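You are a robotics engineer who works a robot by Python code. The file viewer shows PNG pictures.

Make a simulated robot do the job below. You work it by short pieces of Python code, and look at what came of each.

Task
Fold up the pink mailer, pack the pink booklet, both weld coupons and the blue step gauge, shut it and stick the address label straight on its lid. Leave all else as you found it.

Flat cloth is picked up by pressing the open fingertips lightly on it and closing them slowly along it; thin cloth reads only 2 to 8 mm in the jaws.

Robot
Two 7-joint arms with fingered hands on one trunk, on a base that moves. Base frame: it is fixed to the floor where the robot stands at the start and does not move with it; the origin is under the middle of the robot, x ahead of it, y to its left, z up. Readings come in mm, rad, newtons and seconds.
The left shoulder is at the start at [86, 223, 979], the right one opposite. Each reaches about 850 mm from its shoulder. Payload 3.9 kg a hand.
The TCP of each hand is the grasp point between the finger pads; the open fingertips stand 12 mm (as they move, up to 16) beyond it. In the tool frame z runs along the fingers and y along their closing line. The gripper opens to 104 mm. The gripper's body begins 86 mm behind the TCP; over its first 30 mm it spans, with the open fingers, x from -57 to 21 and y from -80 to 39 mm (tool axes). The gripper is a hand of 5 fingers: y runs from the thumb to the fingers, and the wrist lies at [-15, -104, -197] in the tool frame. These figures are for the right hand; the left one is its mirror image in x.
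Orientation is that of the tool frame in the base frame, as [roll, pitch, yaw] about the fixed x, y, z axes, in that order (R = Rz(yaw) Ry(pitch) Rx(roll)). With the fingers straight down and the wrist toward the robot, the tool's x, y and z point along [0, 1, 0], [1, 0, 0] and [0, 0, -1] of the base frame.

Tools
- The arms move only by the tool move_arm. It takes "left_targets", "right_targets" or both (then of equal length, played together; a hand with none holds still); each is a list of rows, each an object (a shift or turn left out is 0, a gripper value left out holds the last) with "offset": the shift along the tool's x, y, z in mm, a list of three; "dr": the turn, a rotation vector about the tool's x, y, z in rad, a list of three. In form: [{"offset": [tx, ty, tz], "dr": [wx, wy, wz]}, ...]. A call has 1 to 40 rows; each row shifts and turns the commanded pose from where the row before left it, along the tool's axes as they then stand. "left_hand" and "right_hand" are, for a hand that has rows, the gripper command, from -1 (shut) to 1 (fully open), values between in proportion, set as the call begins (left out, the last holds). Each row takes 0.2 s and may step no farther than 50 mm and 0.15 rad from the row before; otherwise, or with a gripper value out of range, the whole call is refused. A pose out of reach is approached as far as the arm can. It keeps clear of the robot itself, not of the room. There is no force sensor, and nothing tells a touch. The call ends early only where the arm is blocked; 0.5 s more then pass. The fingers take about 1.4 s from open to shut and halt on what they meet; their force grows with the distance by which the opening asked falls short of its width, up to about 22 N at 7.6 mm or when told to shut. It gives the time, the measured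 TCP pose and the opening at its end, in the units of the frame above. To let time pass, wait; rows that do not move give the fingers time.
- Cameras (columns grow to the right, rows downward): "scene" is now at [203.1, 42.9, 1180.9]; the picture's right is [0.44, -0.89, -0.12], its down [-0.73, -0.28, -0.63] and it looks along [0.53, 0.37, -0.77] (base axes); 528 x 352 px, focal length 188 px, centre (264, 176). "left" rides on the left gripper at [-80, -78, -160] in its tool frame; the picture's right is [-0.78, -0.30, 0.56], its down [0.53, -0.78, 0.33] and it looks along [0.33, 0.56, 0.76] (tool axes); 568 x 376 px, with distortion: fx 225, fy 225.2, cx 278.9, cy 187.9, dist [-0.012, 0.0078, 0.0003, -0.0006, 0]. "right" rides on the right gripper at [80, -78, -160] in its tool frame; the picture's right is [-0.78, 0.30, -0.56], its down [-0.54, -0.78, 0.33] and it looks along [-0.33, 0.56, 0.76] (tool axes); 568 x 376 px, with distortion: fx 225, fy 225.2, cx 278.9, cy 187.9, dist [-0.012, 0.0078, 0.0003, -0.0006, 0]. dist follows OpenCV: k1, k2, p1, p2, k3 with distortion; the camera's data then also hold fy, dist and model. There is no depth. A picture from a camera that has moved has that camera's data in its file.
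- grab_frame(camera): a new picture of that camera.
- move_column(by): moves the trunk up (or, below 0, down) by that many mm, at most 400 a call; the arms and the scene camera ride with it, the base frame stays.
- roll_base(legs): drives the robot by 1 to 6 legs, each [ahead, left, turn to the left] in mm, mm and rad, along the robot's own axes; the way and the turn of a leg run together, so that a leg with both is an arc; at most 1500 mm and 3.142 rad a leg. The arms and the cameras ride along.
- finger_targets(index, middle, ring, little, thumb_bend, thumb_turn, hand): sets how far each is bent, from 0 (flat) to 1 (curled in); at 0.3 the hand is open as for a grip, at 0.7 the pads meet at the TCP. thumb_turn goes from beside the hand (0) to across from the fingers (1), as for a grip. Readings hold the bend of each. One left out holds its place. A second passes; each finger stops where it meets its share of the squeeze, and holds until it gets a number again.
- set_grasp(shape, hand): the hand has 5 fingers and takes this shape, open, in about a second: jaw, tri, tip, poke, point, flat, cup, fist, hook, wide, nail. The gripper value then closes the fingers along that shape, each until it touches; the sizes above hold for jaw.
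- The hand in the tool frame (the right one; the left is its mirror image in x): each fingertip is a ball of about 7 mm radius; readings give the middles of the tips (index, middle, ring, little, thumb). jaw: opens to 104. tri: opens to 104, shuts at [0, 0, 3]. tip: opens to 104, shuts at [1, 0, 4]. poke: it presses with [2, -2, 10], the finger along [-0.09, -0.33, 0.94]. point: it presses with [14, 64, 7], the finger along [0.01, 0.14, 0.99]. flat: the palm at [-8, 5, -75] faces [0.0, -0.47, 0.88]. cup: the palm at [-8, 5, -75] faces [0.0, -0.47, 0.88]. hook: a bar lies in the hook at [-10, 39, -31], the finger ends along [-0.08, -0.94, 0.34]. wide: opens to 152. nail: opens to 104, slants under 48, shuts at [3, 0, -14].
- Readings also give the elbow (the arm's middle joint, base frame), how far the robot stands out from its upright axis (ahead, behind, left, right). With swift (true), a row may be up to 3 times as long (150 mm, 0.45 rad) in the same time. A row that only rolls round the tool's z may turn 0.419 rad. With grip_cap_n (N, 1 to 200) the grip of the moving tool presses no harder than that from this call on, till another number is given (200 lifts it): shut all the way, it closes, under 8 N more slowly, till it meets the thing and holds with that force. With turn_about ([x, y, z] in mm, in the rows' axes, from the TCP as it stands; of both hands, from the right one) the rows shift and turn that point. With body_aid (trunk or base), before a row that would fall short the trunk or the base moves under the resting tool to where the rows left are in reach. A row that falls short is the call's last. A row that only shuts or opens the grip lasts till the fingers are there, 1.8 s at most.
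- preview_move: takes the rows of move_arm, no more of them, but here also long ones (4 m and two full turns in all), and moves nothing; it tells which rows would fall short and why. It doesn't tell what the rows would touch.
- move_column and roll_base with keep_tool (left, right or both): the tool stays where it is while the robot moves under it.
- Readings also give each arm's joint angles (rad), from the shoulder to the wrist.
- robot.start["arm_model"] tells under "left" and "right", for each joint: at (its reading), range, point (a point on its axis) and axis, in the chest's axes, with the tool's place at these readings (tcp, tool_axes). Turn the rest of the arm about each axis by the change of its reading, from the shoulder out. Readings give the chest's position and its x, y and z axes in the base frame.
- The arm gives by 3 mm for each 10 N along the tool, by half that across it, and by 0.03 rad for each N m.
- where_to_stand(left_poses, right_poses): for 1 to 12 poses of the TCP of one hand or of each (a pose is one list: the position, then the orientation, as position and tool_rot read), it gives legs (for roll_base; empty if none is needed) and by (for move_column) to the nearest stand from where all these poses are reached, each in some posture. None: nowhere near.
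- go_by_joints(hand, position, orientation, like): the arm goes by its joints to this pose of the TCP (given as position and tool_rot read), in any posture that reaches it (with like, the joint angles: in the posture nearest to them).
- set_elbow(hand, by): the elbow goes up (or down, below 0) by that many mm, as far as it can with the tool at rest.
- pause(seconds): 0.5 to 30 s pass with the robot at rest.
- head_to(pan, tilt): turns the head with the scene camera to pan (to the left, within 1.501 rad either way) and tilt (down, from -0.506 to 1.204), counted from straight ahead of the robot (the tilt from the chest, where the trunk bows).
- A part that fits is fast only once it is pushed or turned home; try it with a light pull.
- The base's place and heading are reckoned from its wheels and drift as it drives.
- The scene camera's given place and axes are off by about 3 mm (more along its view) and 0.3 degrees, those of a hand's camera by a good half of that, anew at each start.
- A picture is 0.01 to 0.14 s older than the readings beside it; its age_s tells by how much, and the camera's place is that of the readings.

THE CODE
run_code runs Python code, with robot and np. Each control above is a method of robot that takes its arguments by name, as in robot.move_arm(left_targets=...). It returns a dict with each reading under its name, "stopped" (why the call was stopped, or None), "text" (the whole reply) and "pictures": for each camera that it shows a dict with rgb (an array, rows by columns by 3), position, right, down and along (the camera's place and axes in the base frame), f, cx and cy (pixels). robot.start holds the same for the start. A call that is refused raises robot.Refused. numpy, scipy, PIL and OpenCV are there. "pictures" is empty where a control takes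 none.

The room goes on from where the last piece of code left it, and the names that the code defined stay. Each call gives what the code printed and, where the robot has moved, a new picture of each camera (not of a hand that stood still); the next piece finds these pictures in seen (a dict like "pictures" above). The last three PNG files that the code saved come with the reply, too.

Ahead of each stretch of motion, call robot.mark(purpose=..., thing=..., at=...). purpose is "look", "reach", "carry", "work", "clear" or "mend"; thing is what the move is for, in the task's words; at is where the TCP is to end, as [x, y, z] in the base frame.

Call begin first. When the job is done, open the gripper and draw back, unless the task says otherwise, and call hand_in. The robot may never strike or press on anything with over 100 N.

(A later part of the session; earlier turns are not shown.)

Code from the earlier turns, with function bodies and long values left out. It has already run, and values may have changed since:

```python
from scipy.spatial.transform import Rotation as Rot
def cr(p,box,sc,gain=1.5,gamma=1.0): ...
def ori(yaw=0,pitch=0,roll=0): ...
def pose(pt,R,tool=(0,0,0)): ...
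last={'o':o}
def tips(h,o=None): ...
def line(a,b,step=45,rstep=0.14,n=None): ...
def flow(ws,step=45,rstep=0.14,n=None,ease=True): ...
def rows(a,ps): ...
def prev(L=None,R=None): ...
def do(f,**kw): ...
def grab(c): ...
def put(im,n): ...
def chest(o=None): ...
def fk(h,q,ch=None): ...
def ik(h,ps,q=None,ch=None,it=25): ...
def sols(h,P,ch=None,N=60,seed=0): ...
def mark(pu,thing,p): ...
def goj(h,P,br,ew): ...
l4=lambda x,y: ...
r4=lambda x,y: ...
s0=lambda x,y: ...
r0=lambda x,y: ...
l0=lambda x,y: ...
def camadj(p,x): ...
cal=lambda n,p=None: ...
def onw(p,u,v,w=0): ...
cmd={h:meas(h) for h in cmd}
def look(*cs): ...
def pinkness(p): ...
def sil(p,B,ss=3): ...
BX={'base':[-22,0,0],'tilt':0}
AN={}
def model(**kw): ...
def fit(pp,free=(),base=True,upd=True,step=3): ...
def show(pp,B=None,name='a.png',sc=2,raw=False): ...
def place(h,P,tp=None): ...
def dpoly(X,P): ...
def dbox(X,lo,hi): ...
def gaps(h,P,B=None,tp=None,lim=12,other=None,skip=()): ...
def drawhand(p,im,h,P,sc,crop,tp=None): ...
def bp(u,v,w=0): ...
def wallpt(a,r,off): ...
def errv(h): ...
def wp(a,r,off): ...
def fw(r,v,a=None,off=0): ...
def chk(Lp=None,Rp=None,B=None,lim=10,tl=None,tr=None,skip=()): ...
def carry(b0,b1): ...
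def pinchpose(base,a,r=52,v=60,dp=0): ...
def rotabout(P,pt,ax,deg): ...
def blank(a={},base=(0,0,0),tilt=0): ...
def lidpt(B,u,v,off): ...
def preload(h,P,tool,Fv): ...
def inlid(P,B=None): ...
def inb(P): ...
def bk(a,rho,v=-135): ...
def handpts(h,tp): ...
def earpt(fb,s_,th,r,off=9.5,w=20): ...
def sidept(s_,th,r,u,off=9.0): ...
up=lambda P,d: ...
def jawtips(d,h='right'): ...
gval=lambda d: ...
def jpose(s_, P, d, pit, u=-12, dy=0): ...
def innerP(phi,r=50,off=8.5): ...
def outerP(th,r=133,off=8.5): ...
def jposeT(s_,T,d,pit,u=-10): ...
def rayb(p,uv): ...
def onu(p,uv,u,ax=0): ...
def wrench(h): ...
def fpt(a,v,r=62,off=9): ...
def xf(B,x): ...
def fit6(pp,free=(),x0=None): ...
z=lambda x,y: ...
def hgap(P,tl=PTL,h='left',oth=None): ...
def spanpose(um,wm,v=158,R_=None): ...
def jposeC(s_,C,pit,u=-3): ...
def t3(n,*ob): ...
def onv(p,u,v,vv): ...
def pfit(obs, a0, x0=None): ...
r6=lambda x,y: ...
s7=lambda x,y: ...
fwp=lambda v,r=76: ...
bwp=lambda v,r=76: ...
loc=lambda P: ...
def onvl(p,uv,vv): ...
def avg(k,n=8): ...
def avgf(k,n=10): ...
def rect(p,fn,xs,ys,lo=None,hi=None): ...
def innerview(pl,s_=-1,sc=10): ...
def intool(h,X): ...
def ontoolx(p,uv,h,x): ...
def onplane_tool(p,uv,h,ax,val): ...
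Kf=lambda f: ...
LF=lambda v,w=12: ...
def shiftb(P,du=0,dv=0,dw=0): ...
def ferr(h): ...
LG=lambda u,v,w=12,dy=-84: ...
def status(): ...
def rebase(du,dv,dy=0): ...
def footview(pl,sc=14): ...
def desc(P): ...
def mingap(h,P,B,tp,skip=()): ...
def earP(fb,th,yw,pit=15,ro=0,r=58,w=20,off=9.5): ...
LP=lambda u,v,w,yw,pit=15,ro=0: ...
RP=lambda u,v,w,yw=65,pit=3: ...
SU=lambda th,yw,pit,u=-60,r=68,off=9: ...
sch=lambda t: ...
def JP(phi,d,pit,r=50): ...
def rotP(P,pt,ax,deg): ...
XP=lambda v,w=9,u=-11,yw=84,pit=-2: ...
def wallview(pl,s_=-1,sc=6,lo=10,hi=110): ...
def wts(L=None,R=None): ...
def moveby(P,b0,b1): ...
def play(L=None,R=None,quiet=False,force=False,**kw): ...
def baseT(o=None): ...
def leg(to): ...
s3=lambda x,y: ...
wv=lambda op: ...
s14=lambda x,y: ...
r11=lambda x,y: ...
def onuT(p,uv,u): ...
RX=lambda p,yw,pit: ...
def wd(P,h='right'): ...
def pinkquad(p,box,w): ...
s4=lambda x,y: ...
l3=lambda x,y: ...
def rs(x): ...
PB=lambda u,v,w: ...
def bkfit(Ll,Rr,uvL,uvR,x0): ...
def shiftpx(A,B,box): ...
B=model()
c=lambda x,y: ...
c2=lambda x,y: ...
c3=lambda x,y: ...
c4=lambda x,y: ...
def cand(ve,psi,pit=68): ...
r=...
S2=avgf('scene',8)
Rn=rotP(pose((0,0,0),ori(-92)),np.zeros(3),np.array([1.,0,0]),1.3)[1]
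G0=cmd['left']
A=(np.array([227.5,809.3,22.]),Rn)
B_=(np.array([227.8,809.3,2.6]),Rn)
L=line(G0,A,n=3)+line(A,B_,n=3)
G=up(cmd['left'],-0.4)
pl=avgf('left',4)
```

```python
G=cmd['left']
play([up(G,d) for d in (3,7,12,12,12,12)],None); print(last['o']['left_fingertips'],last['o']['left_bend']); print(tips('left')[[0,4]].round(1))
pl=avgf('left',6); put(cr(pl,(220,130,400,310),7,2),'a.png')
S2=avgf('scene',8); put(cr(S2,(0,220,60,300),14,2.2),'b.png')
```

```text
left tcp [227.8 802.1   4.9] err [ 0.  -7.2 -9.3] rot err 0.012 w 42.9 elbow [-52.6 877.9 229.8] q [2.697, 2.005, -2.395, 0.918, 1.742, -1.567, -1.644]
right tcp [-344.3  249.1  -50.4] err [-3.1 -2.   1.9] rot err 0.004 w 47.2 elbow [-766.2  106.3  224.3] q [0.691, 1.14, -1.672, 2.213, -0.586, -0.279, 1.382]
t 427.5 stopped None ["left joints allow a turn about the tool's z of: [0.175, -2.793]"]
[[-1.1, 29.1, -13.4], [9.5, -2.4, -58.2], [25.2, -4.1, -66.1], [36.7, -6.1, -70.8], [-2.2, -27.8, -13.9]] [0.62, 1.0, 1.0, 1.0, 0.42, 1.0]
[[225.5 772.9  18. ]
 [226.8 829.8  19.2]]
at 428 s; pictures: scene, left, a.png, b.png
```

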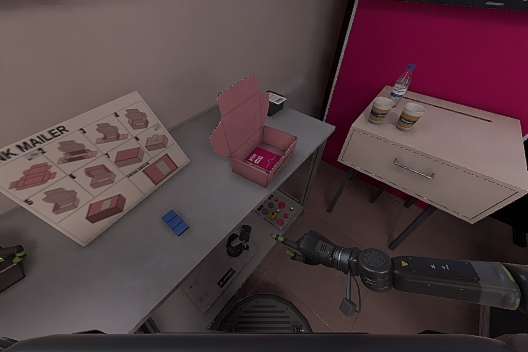

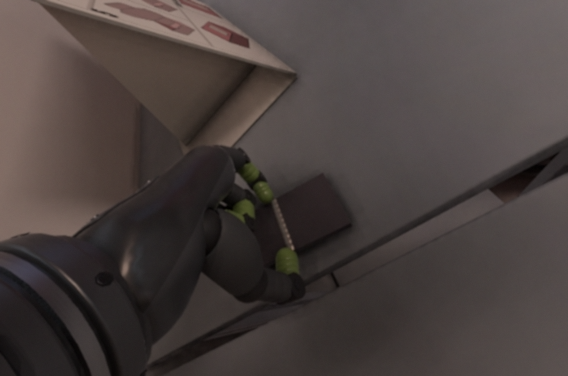

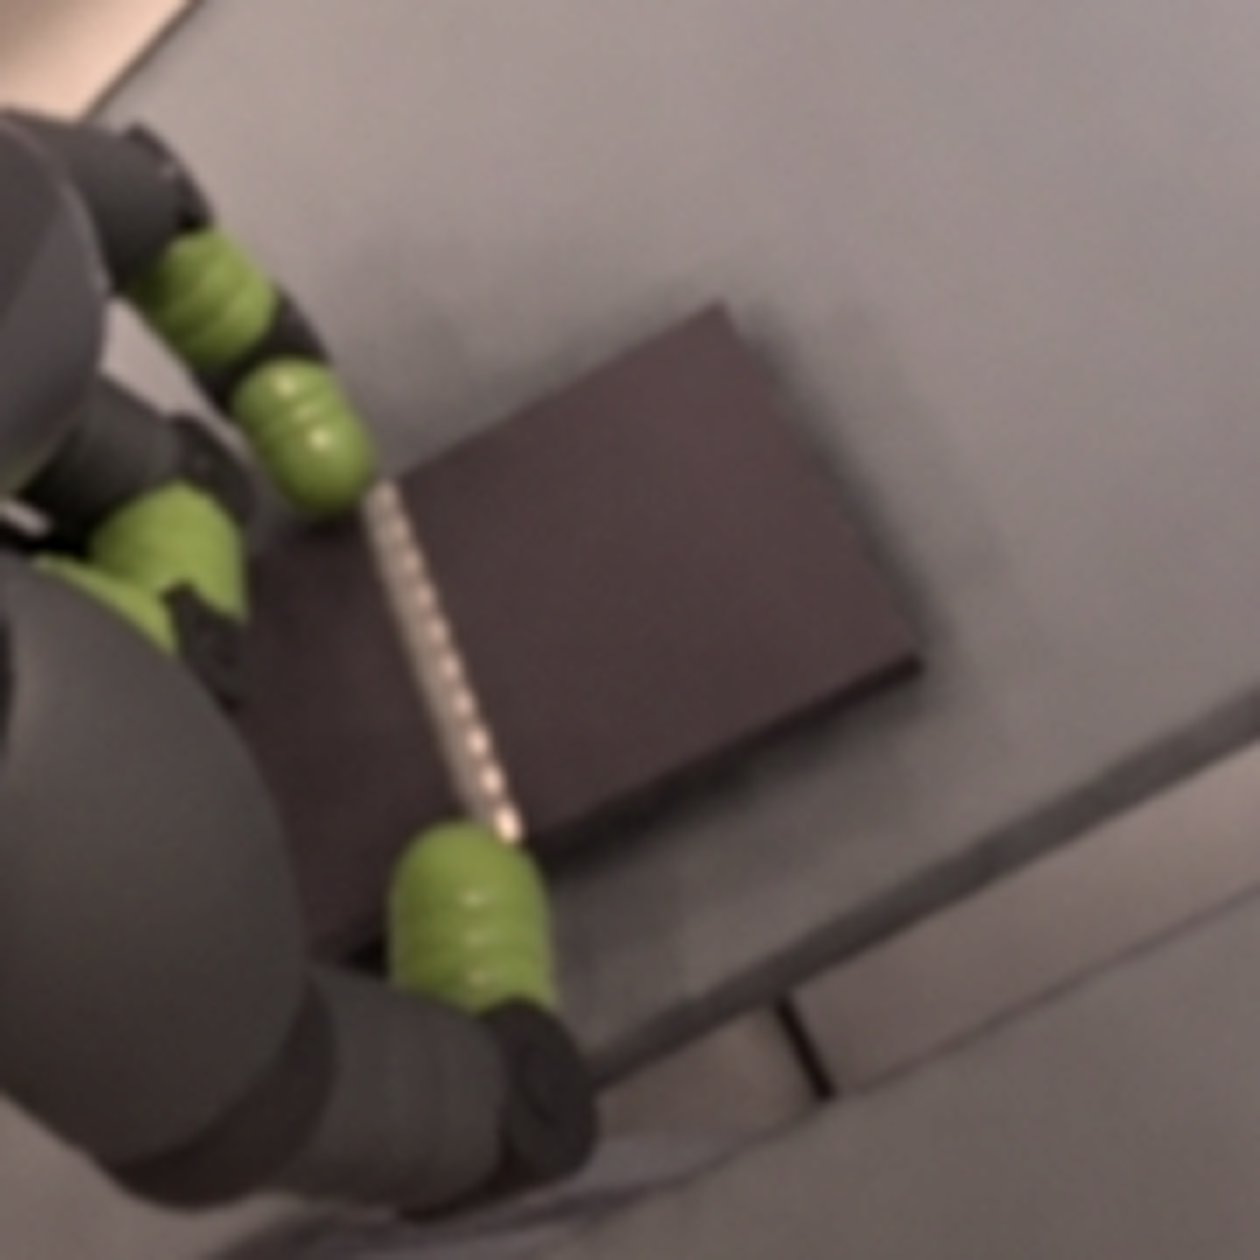

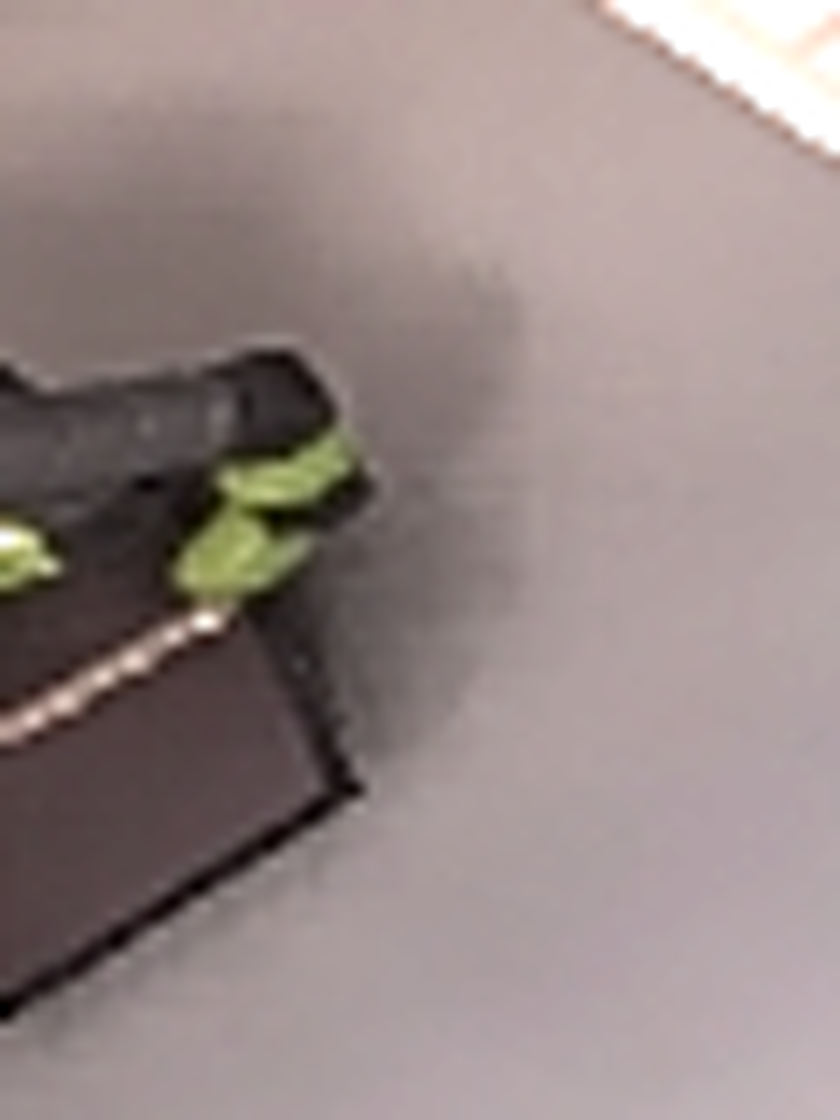

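```python
do('finger_targets',middle=0.885,ring=0.83,little=0.82,hand='left'); print(last['o']['left_fingertips'],last['o']['left_bend'],last['o']['left_width'],last['o']['time_s'])
for k in range(4):
    if last['o']['left_bend'][2]<=0.84: break
    do('pause',seconds=1.0); print(last['o']['left_fingertips'],last['o']['left_bend'],last['o']['left_width'],last['o']['time_s'])
pl=avgf('left',6); put(cr(pl,(220,130,400,310),7,2),'a.png'); pl0=pl
```

```text
[[-1.1, 29.1, -13.4], [9.3, -5.4, -52.1], [25.4, -6.3, -57.6], [36.1, -5.6, -62.7], [-2.2, -27.8, -13.9]] [0.62, 0.96, 0.96, 0.97, 0.42, 1.0] 43.7 428.4
[[-1.1, 29.1, -13.4], [9.3, -5.4, -52.1], [25.6, -5.3, -55.5], [34.5, -6.3, -62.3], [-2.2, -27.8, -13.9]] [0.62, 0.96, 0.95, 0.96, 0.42, 1.0] 43.7 429.4
[[-1.1, 29.1, -13.4], [9.3, -5.4, -52.1], [25.6, -5.3, -55.5], [34.5, -6.3, -62.3], [-2.2, -27.8, -13.9]] [0.62, 0.96, 0.95, 0.96, 0.42, 1.0] 43.7 430.4
[[-1.1, 29.1, -13.4], [9.3, -5.4, -52.1], [25.6, -5.3, -55.5], [34.5, -6.3, -62.3], [-2.2, -27.8, -13.9]] [0.62, 0.96, 0.95, 0.96, 0.42, 1.0] 43.7 431.4
[[-1.1, 29.1, -13.4], [9.3, -5.4, -52.1], [25.6, -5.3, -55.5], [34.5, -6.3, -62.3], [-2.2, -27.8, -13.9]] [0.62, 0.96, 0.95, 0.96, 0.42, 1.0] 43.7 432.4
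at 432 s; pictures: scene, a.png
```

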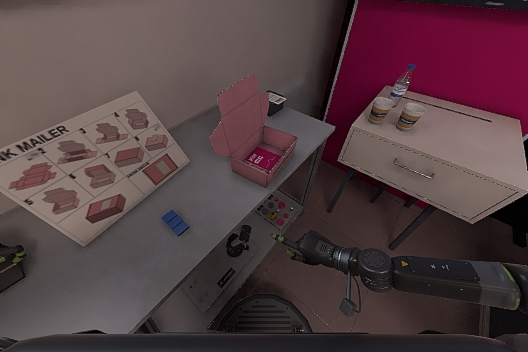

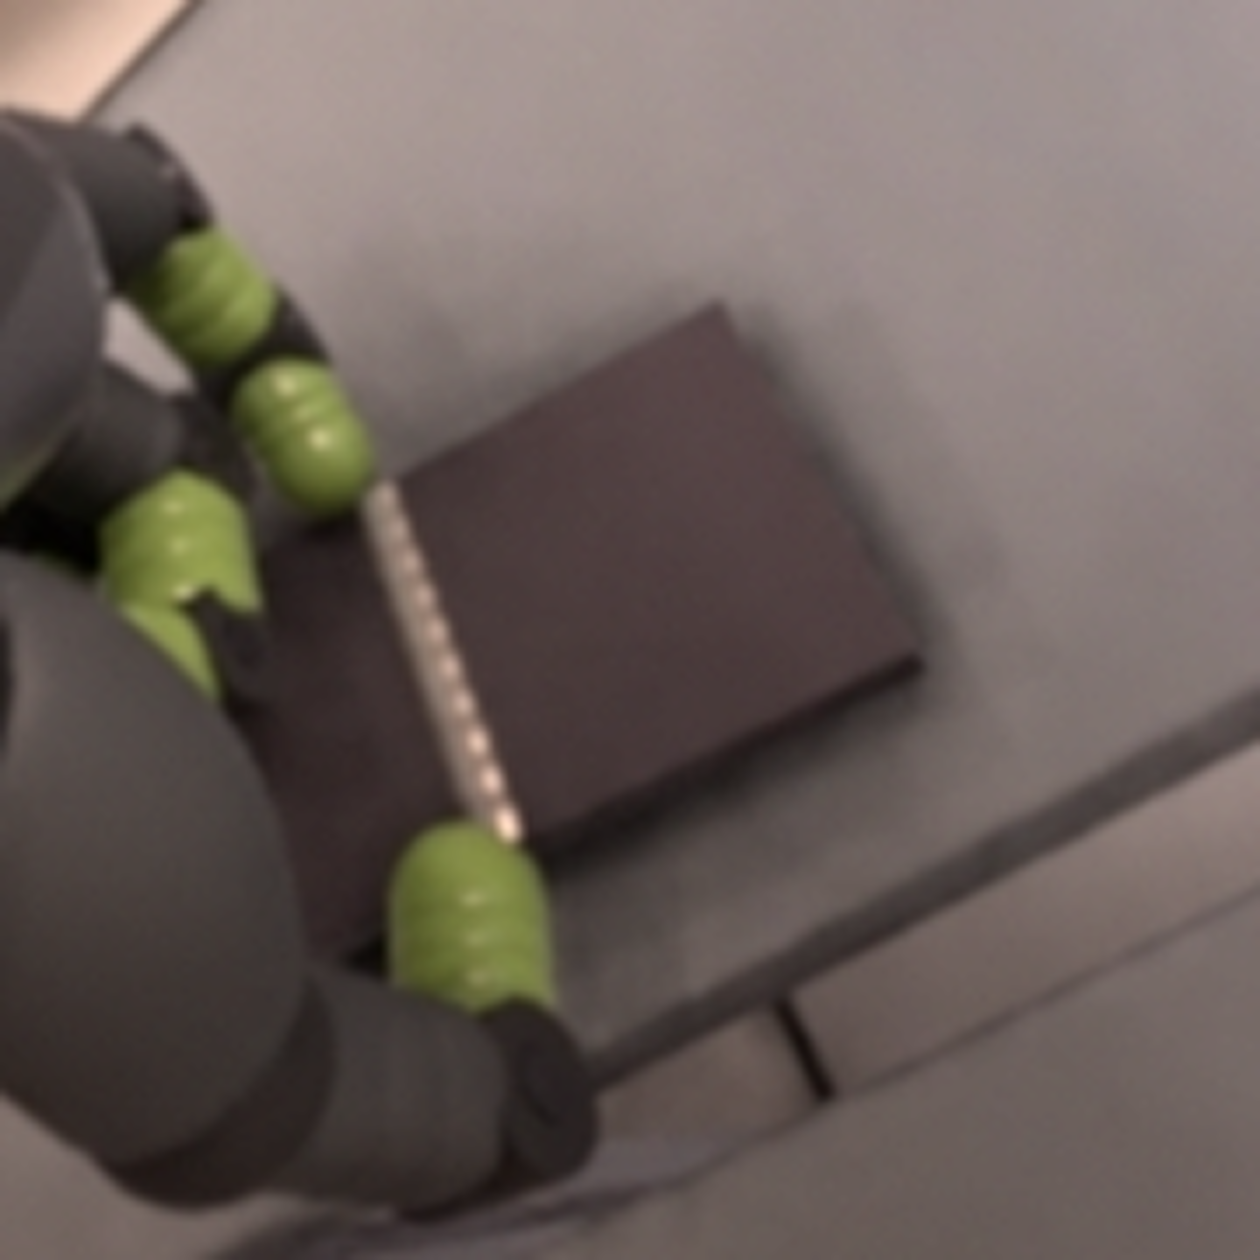

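```python
for k in range(4):
    do('finger_targets',middle=0.885,ring=0.83,little=0.82,hand='left'); print(last['o']['left_fingertips'],last['o']['left_bend'],last['o']['left_width'],last['o']['time_s'])
    if last['o']['left_bend'][2]<=0.84: break
pl=avgf('left',6); put(cr(pl,(220,130,400,310),7,2),'a.png'); pl0=pl
```

```text
[[-1.1, 29.1, -13.4], [10.8, -7.9, -48.2], [24.7, -8.8, -49.8], [36.5, -8.9, -56.7], [-2.2, -27.8, -13.9]] [0.62, 0.94, 0.92, 0.93, 0.42, 1.0] 43.7 433.3
[[-1.1, 29.1, -13.4], [9.7, -11.4, -43.4], [24.6, -10.8, -44.5], [34.2, -11.0, -52.1], [-2.2, -27.8, -13.9]] [0.62, 0.91, 0.9, 0.9, 0.42, 1.0] 43.7 434.2
[[-1.1, 29.1, -13.4], [9.8, -13.1, -36.6], [24.2, -13.0, -39.0], [33.7, -11.6, -47.2], [-2.2, -27.8, -13.9]] [0.62, 0.89, 0.87, 0.88, 0.42, 1.0] 43.7 435.1
[[-1.1, 29.1, -13.4], [10.6, -13.9, -34.0], [25.9, -13.8, -33.1], [33.6, -12.2, -43.2], [-2.2, -27.8, -13.9]] [0.62, 0.88, 0.85, 0.87, 0.42, 1.0] 43.7 436.0
at 436 s; pictures: scene, a.png
```

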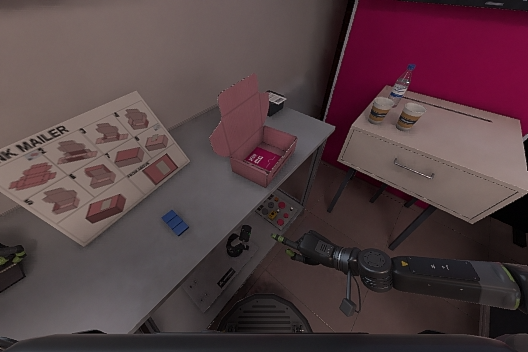

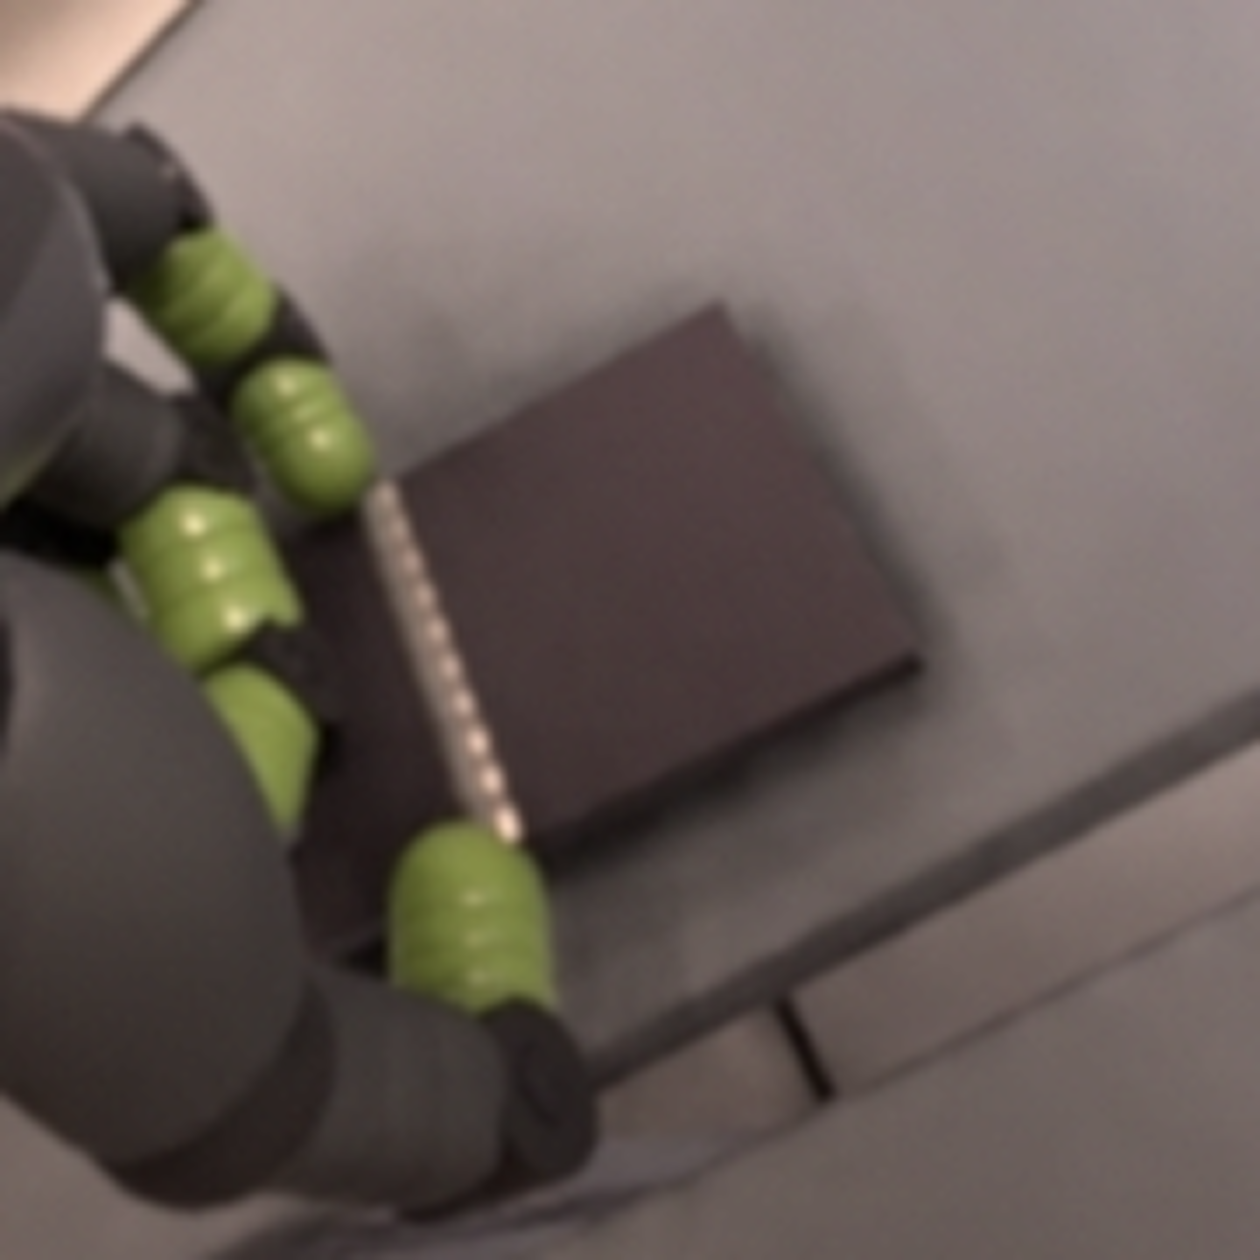

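```python
do('finger_targets',ring=0.82,little=0.82,hand='left'); print(last['o']['left_fingertips'],last['o']['left_bend'],last['o']['left_width'],last['o']['time_s'])
pl0=avgf('left',4)
mark('carry','left weld coupon',pose(bp(-3,37,5),ori(-82)))
G=cmd['left']
play([shiftb(G,-du,0,d) for du,d in ((0,3),(1,7),(4,12),(8,16),(10,17))],None); print(last['o']['left_fingertips'],last['o']['left_bend']); print(tips('left')[[0,2,4]].round(1))
pl=avgf('left',6); put(cr(pl0,(220,130,400,310),5,2),'c.png'); put(cr(pl,(220,130,400,310),7,2),'a.png')
S2=avgf('scene',8); put(cr(S2,(0,220,60,300),14,2.2),'b.png')
```

```text
[[-1.1, 29.1, -13.4], [10.6, -13.9, -34.0], [25.4, -13.5, -26.4], [33.1, -12.2, -38.5], [-2.2, -27.8, -13.9]] [0.62, 0.88, 0.83, 0.85, 0.42, 1.0] 43.7 436.9
left tcp [217.9 801.6  25.7] err [-0.  -6.3 -5.5] rot err 0.012 w 43.5 elbow [-63.8 887.3 230.9] q [2.608, 2.028, -2.278, 1.019, 1.73, -1.595, -1.58]
right tcp [-344.5  249.2  -50.5] err [-3.3 -2.   1.8] rot err 0.004 w 47.2 elbow [-766.2  106.3  224.3] q [0.691, 1.14, -1.672, 2.213, -0.585, -0.279, 1.382]
t 438.2 stopped None ["left joints allow a turn about the tool's z of: [0.349, -2.967]"]
[[-1.1, 29.1, -13.4], [10.6, -13.9, -34.0], [25.4, -13.5, -26.4], [33.1, -12.2, -38.5], [-2.2, -27.8, -13.9]] [0.62, 0.88, 0.83, 0.85, 0.42, 1.0]
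[[215.5 772.4  38.7]
 [243.8 813.6  52.3]
 [216.9 829.3  40. ]]
at 438 s; pictures: scene, left, c.png, a.png, b.png
```

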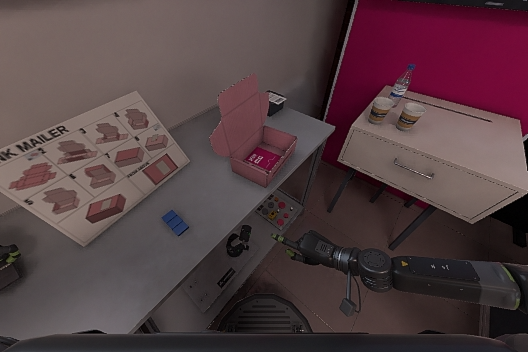

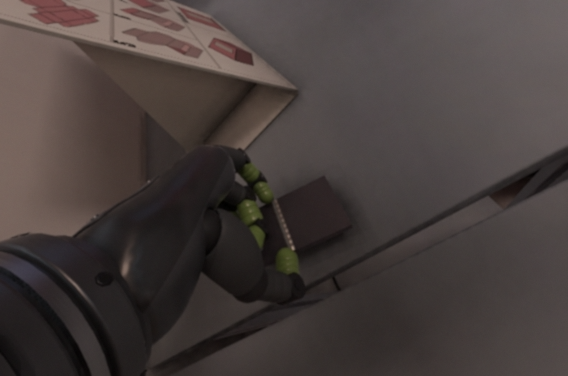

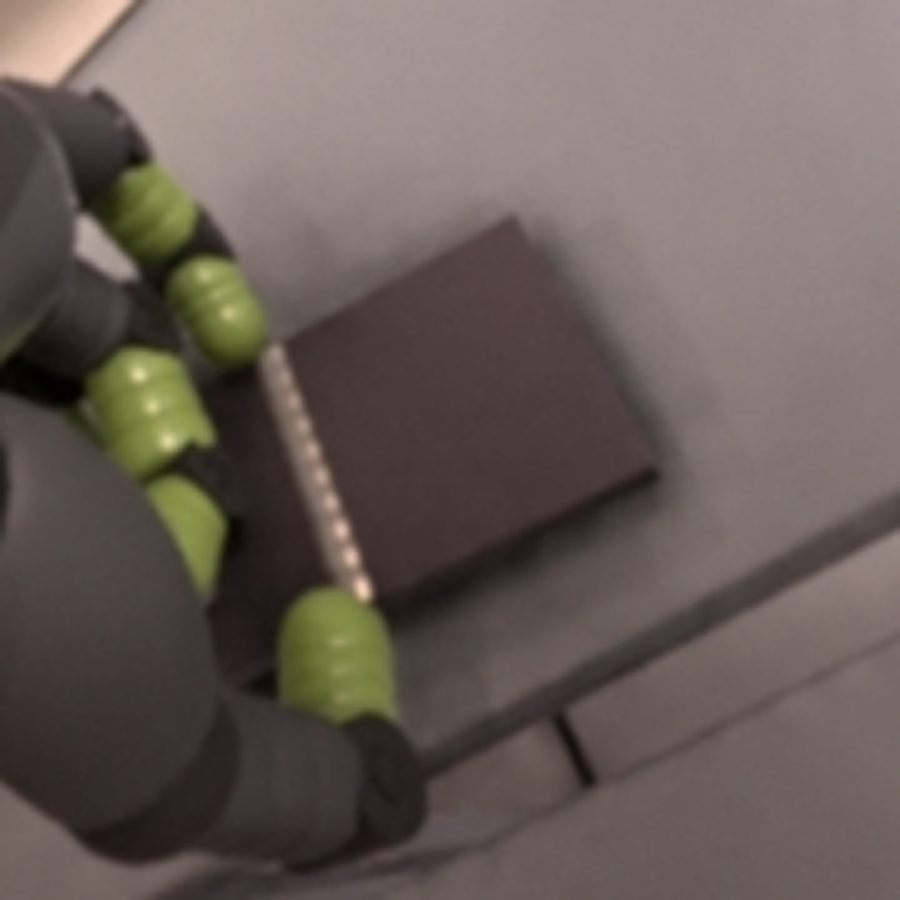

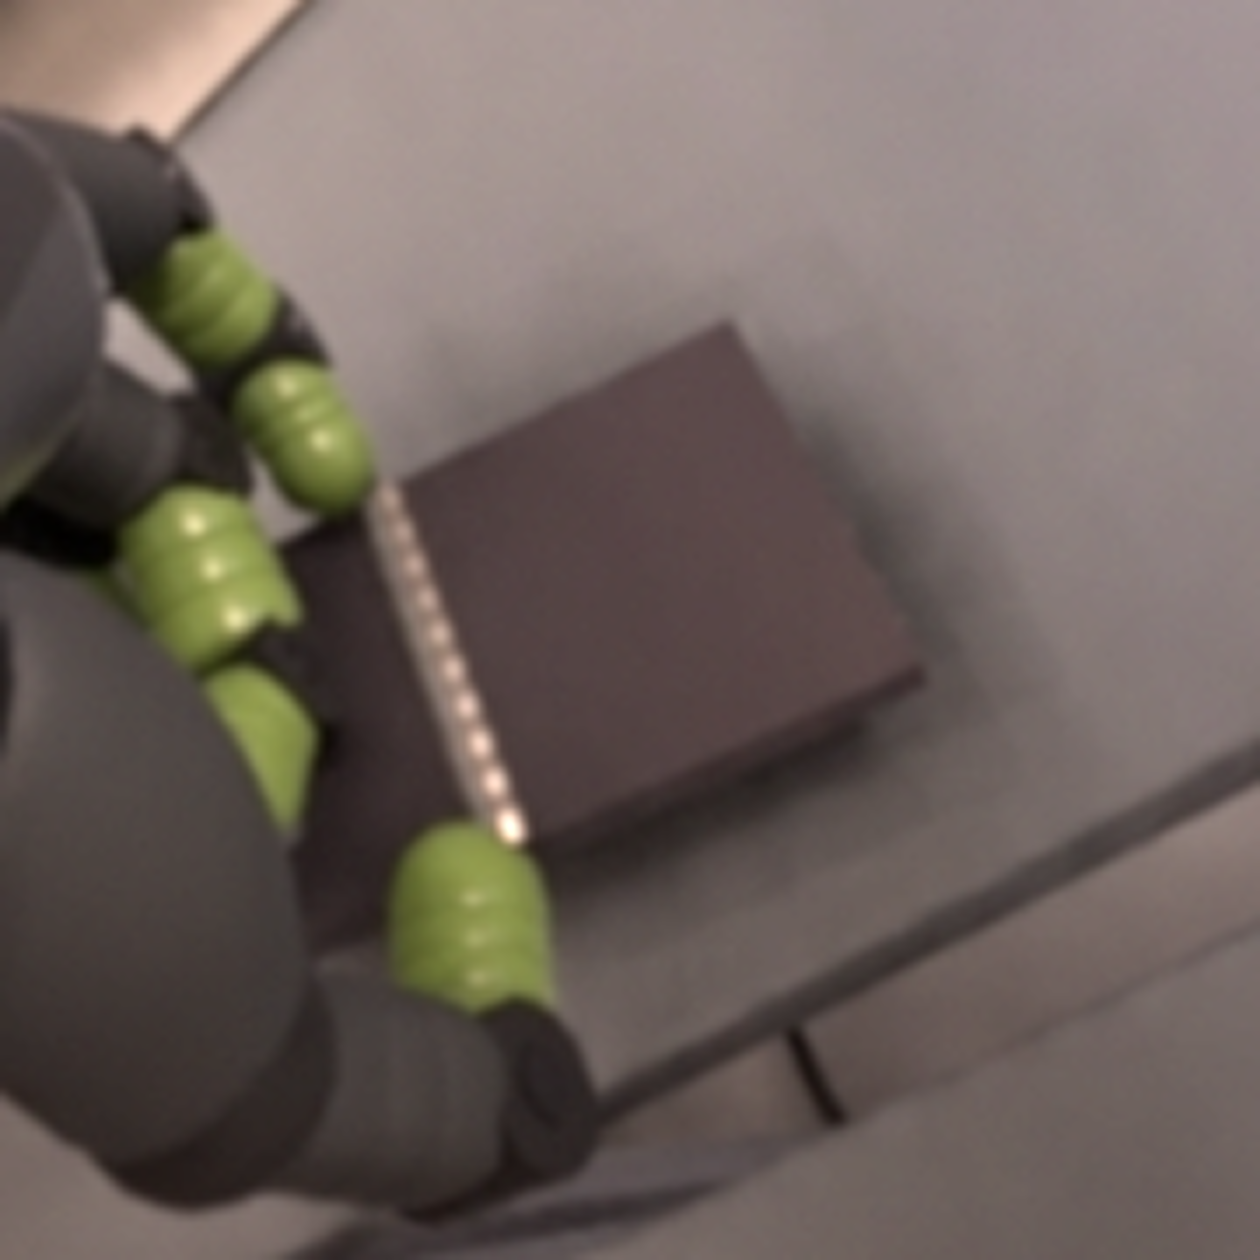

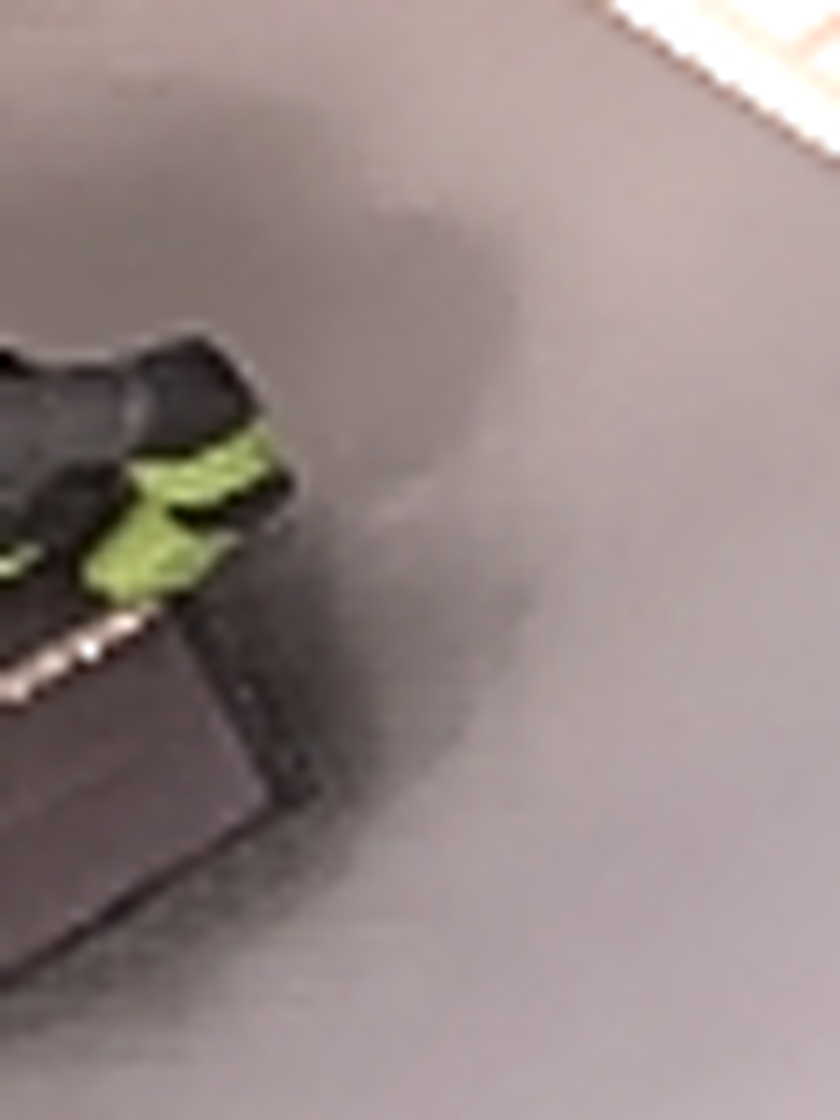

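```python
S2=avgf('scene',8)
print(fit([S2],[],upd=False))
show([S2],name='a.png',sc=2)
B=model(**AN)
print(type(B), list(B.keys()) if hasattr(B,'keys') else None)
```

```text
Traceback (most recent call last):
  File "code260", line 2, in <module>
    print(fit([S2],[],upd=False))
          ~~~^^^^^^^^^^^^^^^^^^^
  File "code27", line 20, in fit
    pk={k:pinkness(p) for k,p in pp.items()}
                                 ^^^^^^^^
AttributeError: 'list' object has no attribute 'items'
at 438 s; pictures: none, as the robot has not moved
```

```python
print(fit({'scene':S2},[],upd=False))
B=model(**AN)
print(type(B), list(B.keys()) if hasattr(B,'keys') else None)
show({'scene':S2},B,name='a.png',sc=4)
print(BX)
```

```text
base [-37.2  30.3   8.4] tilt 0 {'f': 86.0, 'fl': 0.0, 'b': 86.6, 'lid': -0.6, 'ebR': 90.0, 'efR': 90.0, 'oR': 90.0, 'iR': 180.0, 'ebL': 88.0, 'efL': 88.0, 'oL': 90.0, 'iL': 180.0}
None
<class 'dict'> ['floor', 'f', 'b', 'lid', 'tuck', 'efL', 'ebL', 'wL', 'oL', 'sL', 'iL', 'slotLB', 'slotLF', 'efR', 'ebR', 'wR', 'oR', 'sR', 'iR', 'slotRB', 'slotRF']
{'base': [np.float64(-36.21938555958958), np.float64(27.7863967395127), np.float64(7.903535216519375)], 'tilt': 0}
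at 438 s; pictures: a.png
```

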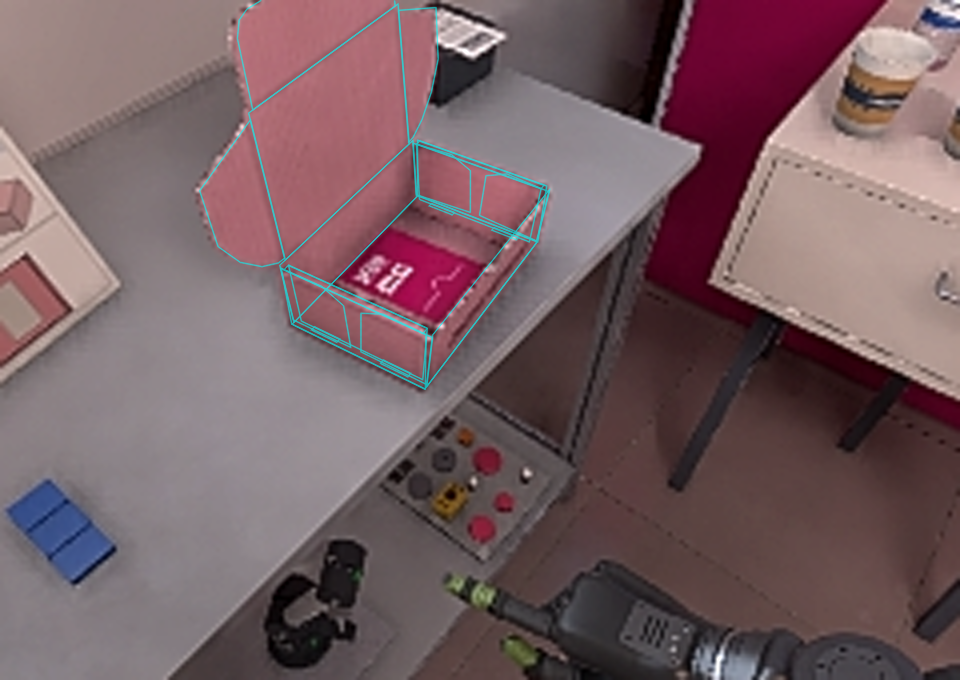

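```python
BX['base']=[-36.8,29.2,8.2]
B=model(**AN)
Rh=cmd['left'][1]
Rz=lambda a:Rot.from_euler('z',a,degrees=True).as_matrix()
off=np.array([0,7.,6.])
def W(p,dy): return (np.array(p,float)+off,Rz(dy)@Rh)
ws=[cmd['left'],W((120,785,32),1),W((50,690,42),3),W((10,540,70),5),W(bp(-12,330,108),8),W(bp(-14,170,122),10),W(bp(-8,60,118),10),W(bp(-1,28,88),10),W(bp(0,28,50),10)]
L=flow(ws,33)
tl=np.array(last['o']['left_fingertips'])
print(len(L),[wd(p,'left') for p in L])
print([mingap('left',(p[0]-off,p[1]),B,tl) for p in L[18:]])
Pend=W(bp(0,28,7),10); print(mingap('left',(Pend[0]-off,Pend[1]),B,tl,skip=('floor',)))
r=ik('left',L); print(np.array([x[0] for x in r])[::4].round(2)); print(np.array([x[2][3] for x in r])[::4].round(0))
prev(L);
```

```text
33 [554, 526, 499, 475, 449, 421, 393, 370, 351, 334, 320, 307, 297, 288, 279, 272, 268, 269, 275, 287, 304, 323, 344, 366, 390, 414, 440, 467, 493, 518, 541, 546, 548]
[(99, ''), (99, ''), (90, 'wL-r1'), (65, 'wL-r1'), (43, 'wL-l1'), (26, 'wL-l1'), (21, 'wL-palm'), (23, 'wL-palm'), (26, 'wL-palm'), (29, 'lid-palm'), (30, 'lid-palm'), (31, 'lid-palm'), (27, 'lid-palm'), (24, 'lid-palm'), (23, 'lid-palm')]
Traceback (most recent call last):
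  File "code262", line 12, in <module>
    Pend=W(bp(0,28,7),10); print(mingap('left',(Pend[0]-off,Pend[1]),B,tl,skip=('floor',)))
                                 ~~~~~~^^^^^^^^^^^^^^^^^^^^^^^^^^^^^^^^^^^^^^^^^^^^^^^^^^^
  File "code156", line 7, in mingap
    for kk,nn in skip:
        ^^^^^
ValueError: too many values to unpack (expected 2)
at 438 s; pictures: none, as the robot has not moved
```

```python
gaps('left',(Pend[0]-off,Pend[1]),B,tl,lim=20)
r=ik('left',L); print(np.array([x[0] for x in r])[::4].round(2)); print(np.array([x[2][3] for x in r])[::4].round(0))
prev(L);
```

```text
[[ 2.4  2.  -2.2  1.1  1.8 -1.5 -1.6]
 [ 1.9  2.3 -2.   1.7  1.9 -1.3 -1.3]
 [ 1.6  2.2 -1.9  2.1  1.9 -0.9 -1. ]
 [ 1.4  1.9 -1.7  2.3  1.6 -0.7 -0.4]
 [ 1.2  1.6 -1.4  2.4  1.2 -0.8  0.3]
 [ 1.3  1.2 -1.3  2.3  1.1 -1.1  0.6]
 [ 1.3  0.8 -1.3  1.9  1.1 -1.2  0.6]
 [ 1.4  0.5 -1.3  1.5  1.1 -1.1  0.5]
 [ 1.3  0.3 -1.3  1.2  1.1 -1.   0.3]]
[[ -86.  910.  245.]
 [-175.  963.  278.]
 [-164.  967.  331.]
 [ -82.  928.  368.]
 [  -1.  852.  346.]
 [  53.  732.  306.]
 [  57.  612.  292.]
 [  24.  506.  291.]
 [ -10.  467.  257.]]
every row is in reach
left fingertips at the last pose, as now bent (base frame): [[455.0, 157.0, 950.0], [444.0, 200.0, 972.0], [457.0, 208.0, 964.0], [465.0, 209.0, 977.0], [426.0, 208.0, 952.0]]
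at 438 s; pictures: scene
```

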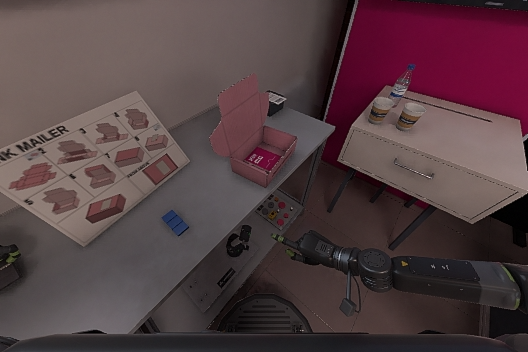

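```python
mark('carry','left weld coupon',pose(bp(0,28,7),ori(-82)))
play(L,None); print(last['o']['left_fingertips'],last['o']['left_bend']); print([inb(t).round(1) for t in tips('left')[[0,4]]])
pl=avgf('left',6); S2=avgf('scene',6)
show({'left':pl},B,name='a.png',sc=3)
```

```text
left tcp [-39.7  58.   55.1] err [-2.8 -6.2 -0.9] rot err 0.007 w 20.5 elbow [ -7.  448.5 346.4] q [1.6, 0.267, -1.92, 1.18, 1.424, -0.679, 0.508]
right tcp [-344.3  246.8  -51.7] err [-3.1 -4.4  0.6] rot err 0.003 w 47.2 elbow [-764.4  107.   224.5] q [0.709, 1.143, -1.684, 2.225, -0.569, -0.286, 1.372]
t 446.1 stopped None ["left joints allow a turn about the tool's z of: [0.873, -1.571]"]
[[-3.3, 18.1, -17.3], [10.6, -13.9, -34.0], [24.8, -13.3, -24.2], [34.9, -12.2, -32.7], [-2.6, -16.2, -16.3]] [0.73, 0.88, 0.82, 0.82, 0.5, 1.0]
[array([-3.5, 10.2, 72.1]), array([-7.4, 44.3, 71.7])]
at 446 s; pictures: scene, left, a.png
```

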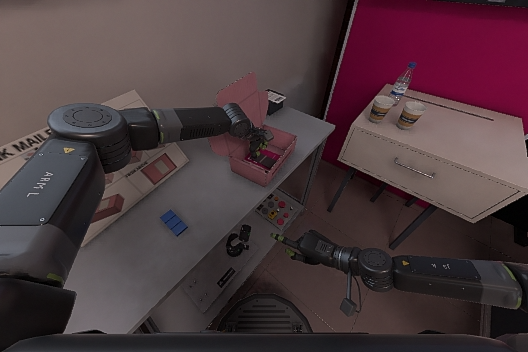

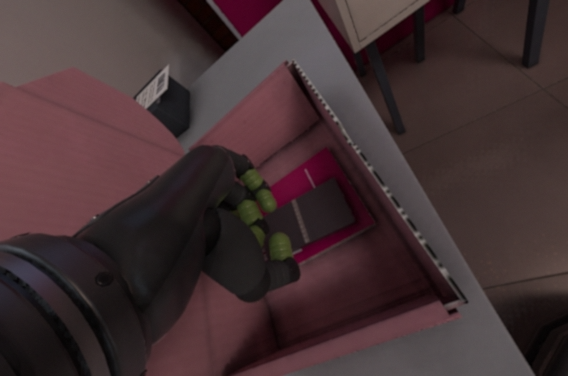

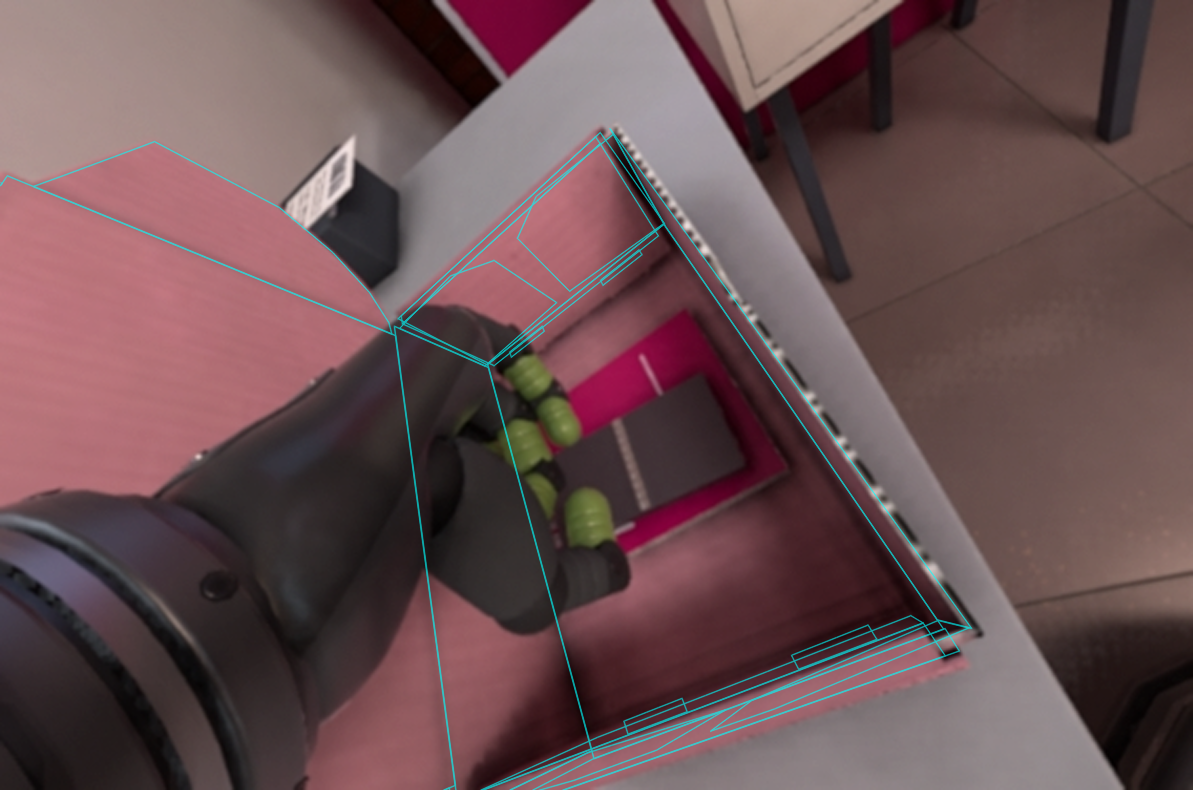

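```python
put(cr(pl,(230,130,390,290),7,2.4),'a.png')
fit({'left':pl,'scene':S2},[],upd=False)
put(cr(S2,(215,105,305,195),12,2),'b.png')
```

```text
base [-13.1  31.    7.3] tilt 0 {'f': 86.0, 'fl': 0.0, 'b': 86.6, 'lid': -0.6, 'ebR': 90.0, 'efR': 90.0, 'oR': 90.0, 'iR': 180.0, 'ebL': 88.0, 'efL': 88.0, 'oL': 90.0, 'iL': 180.0}
at 446 s; pictures: a.png, b.png
```

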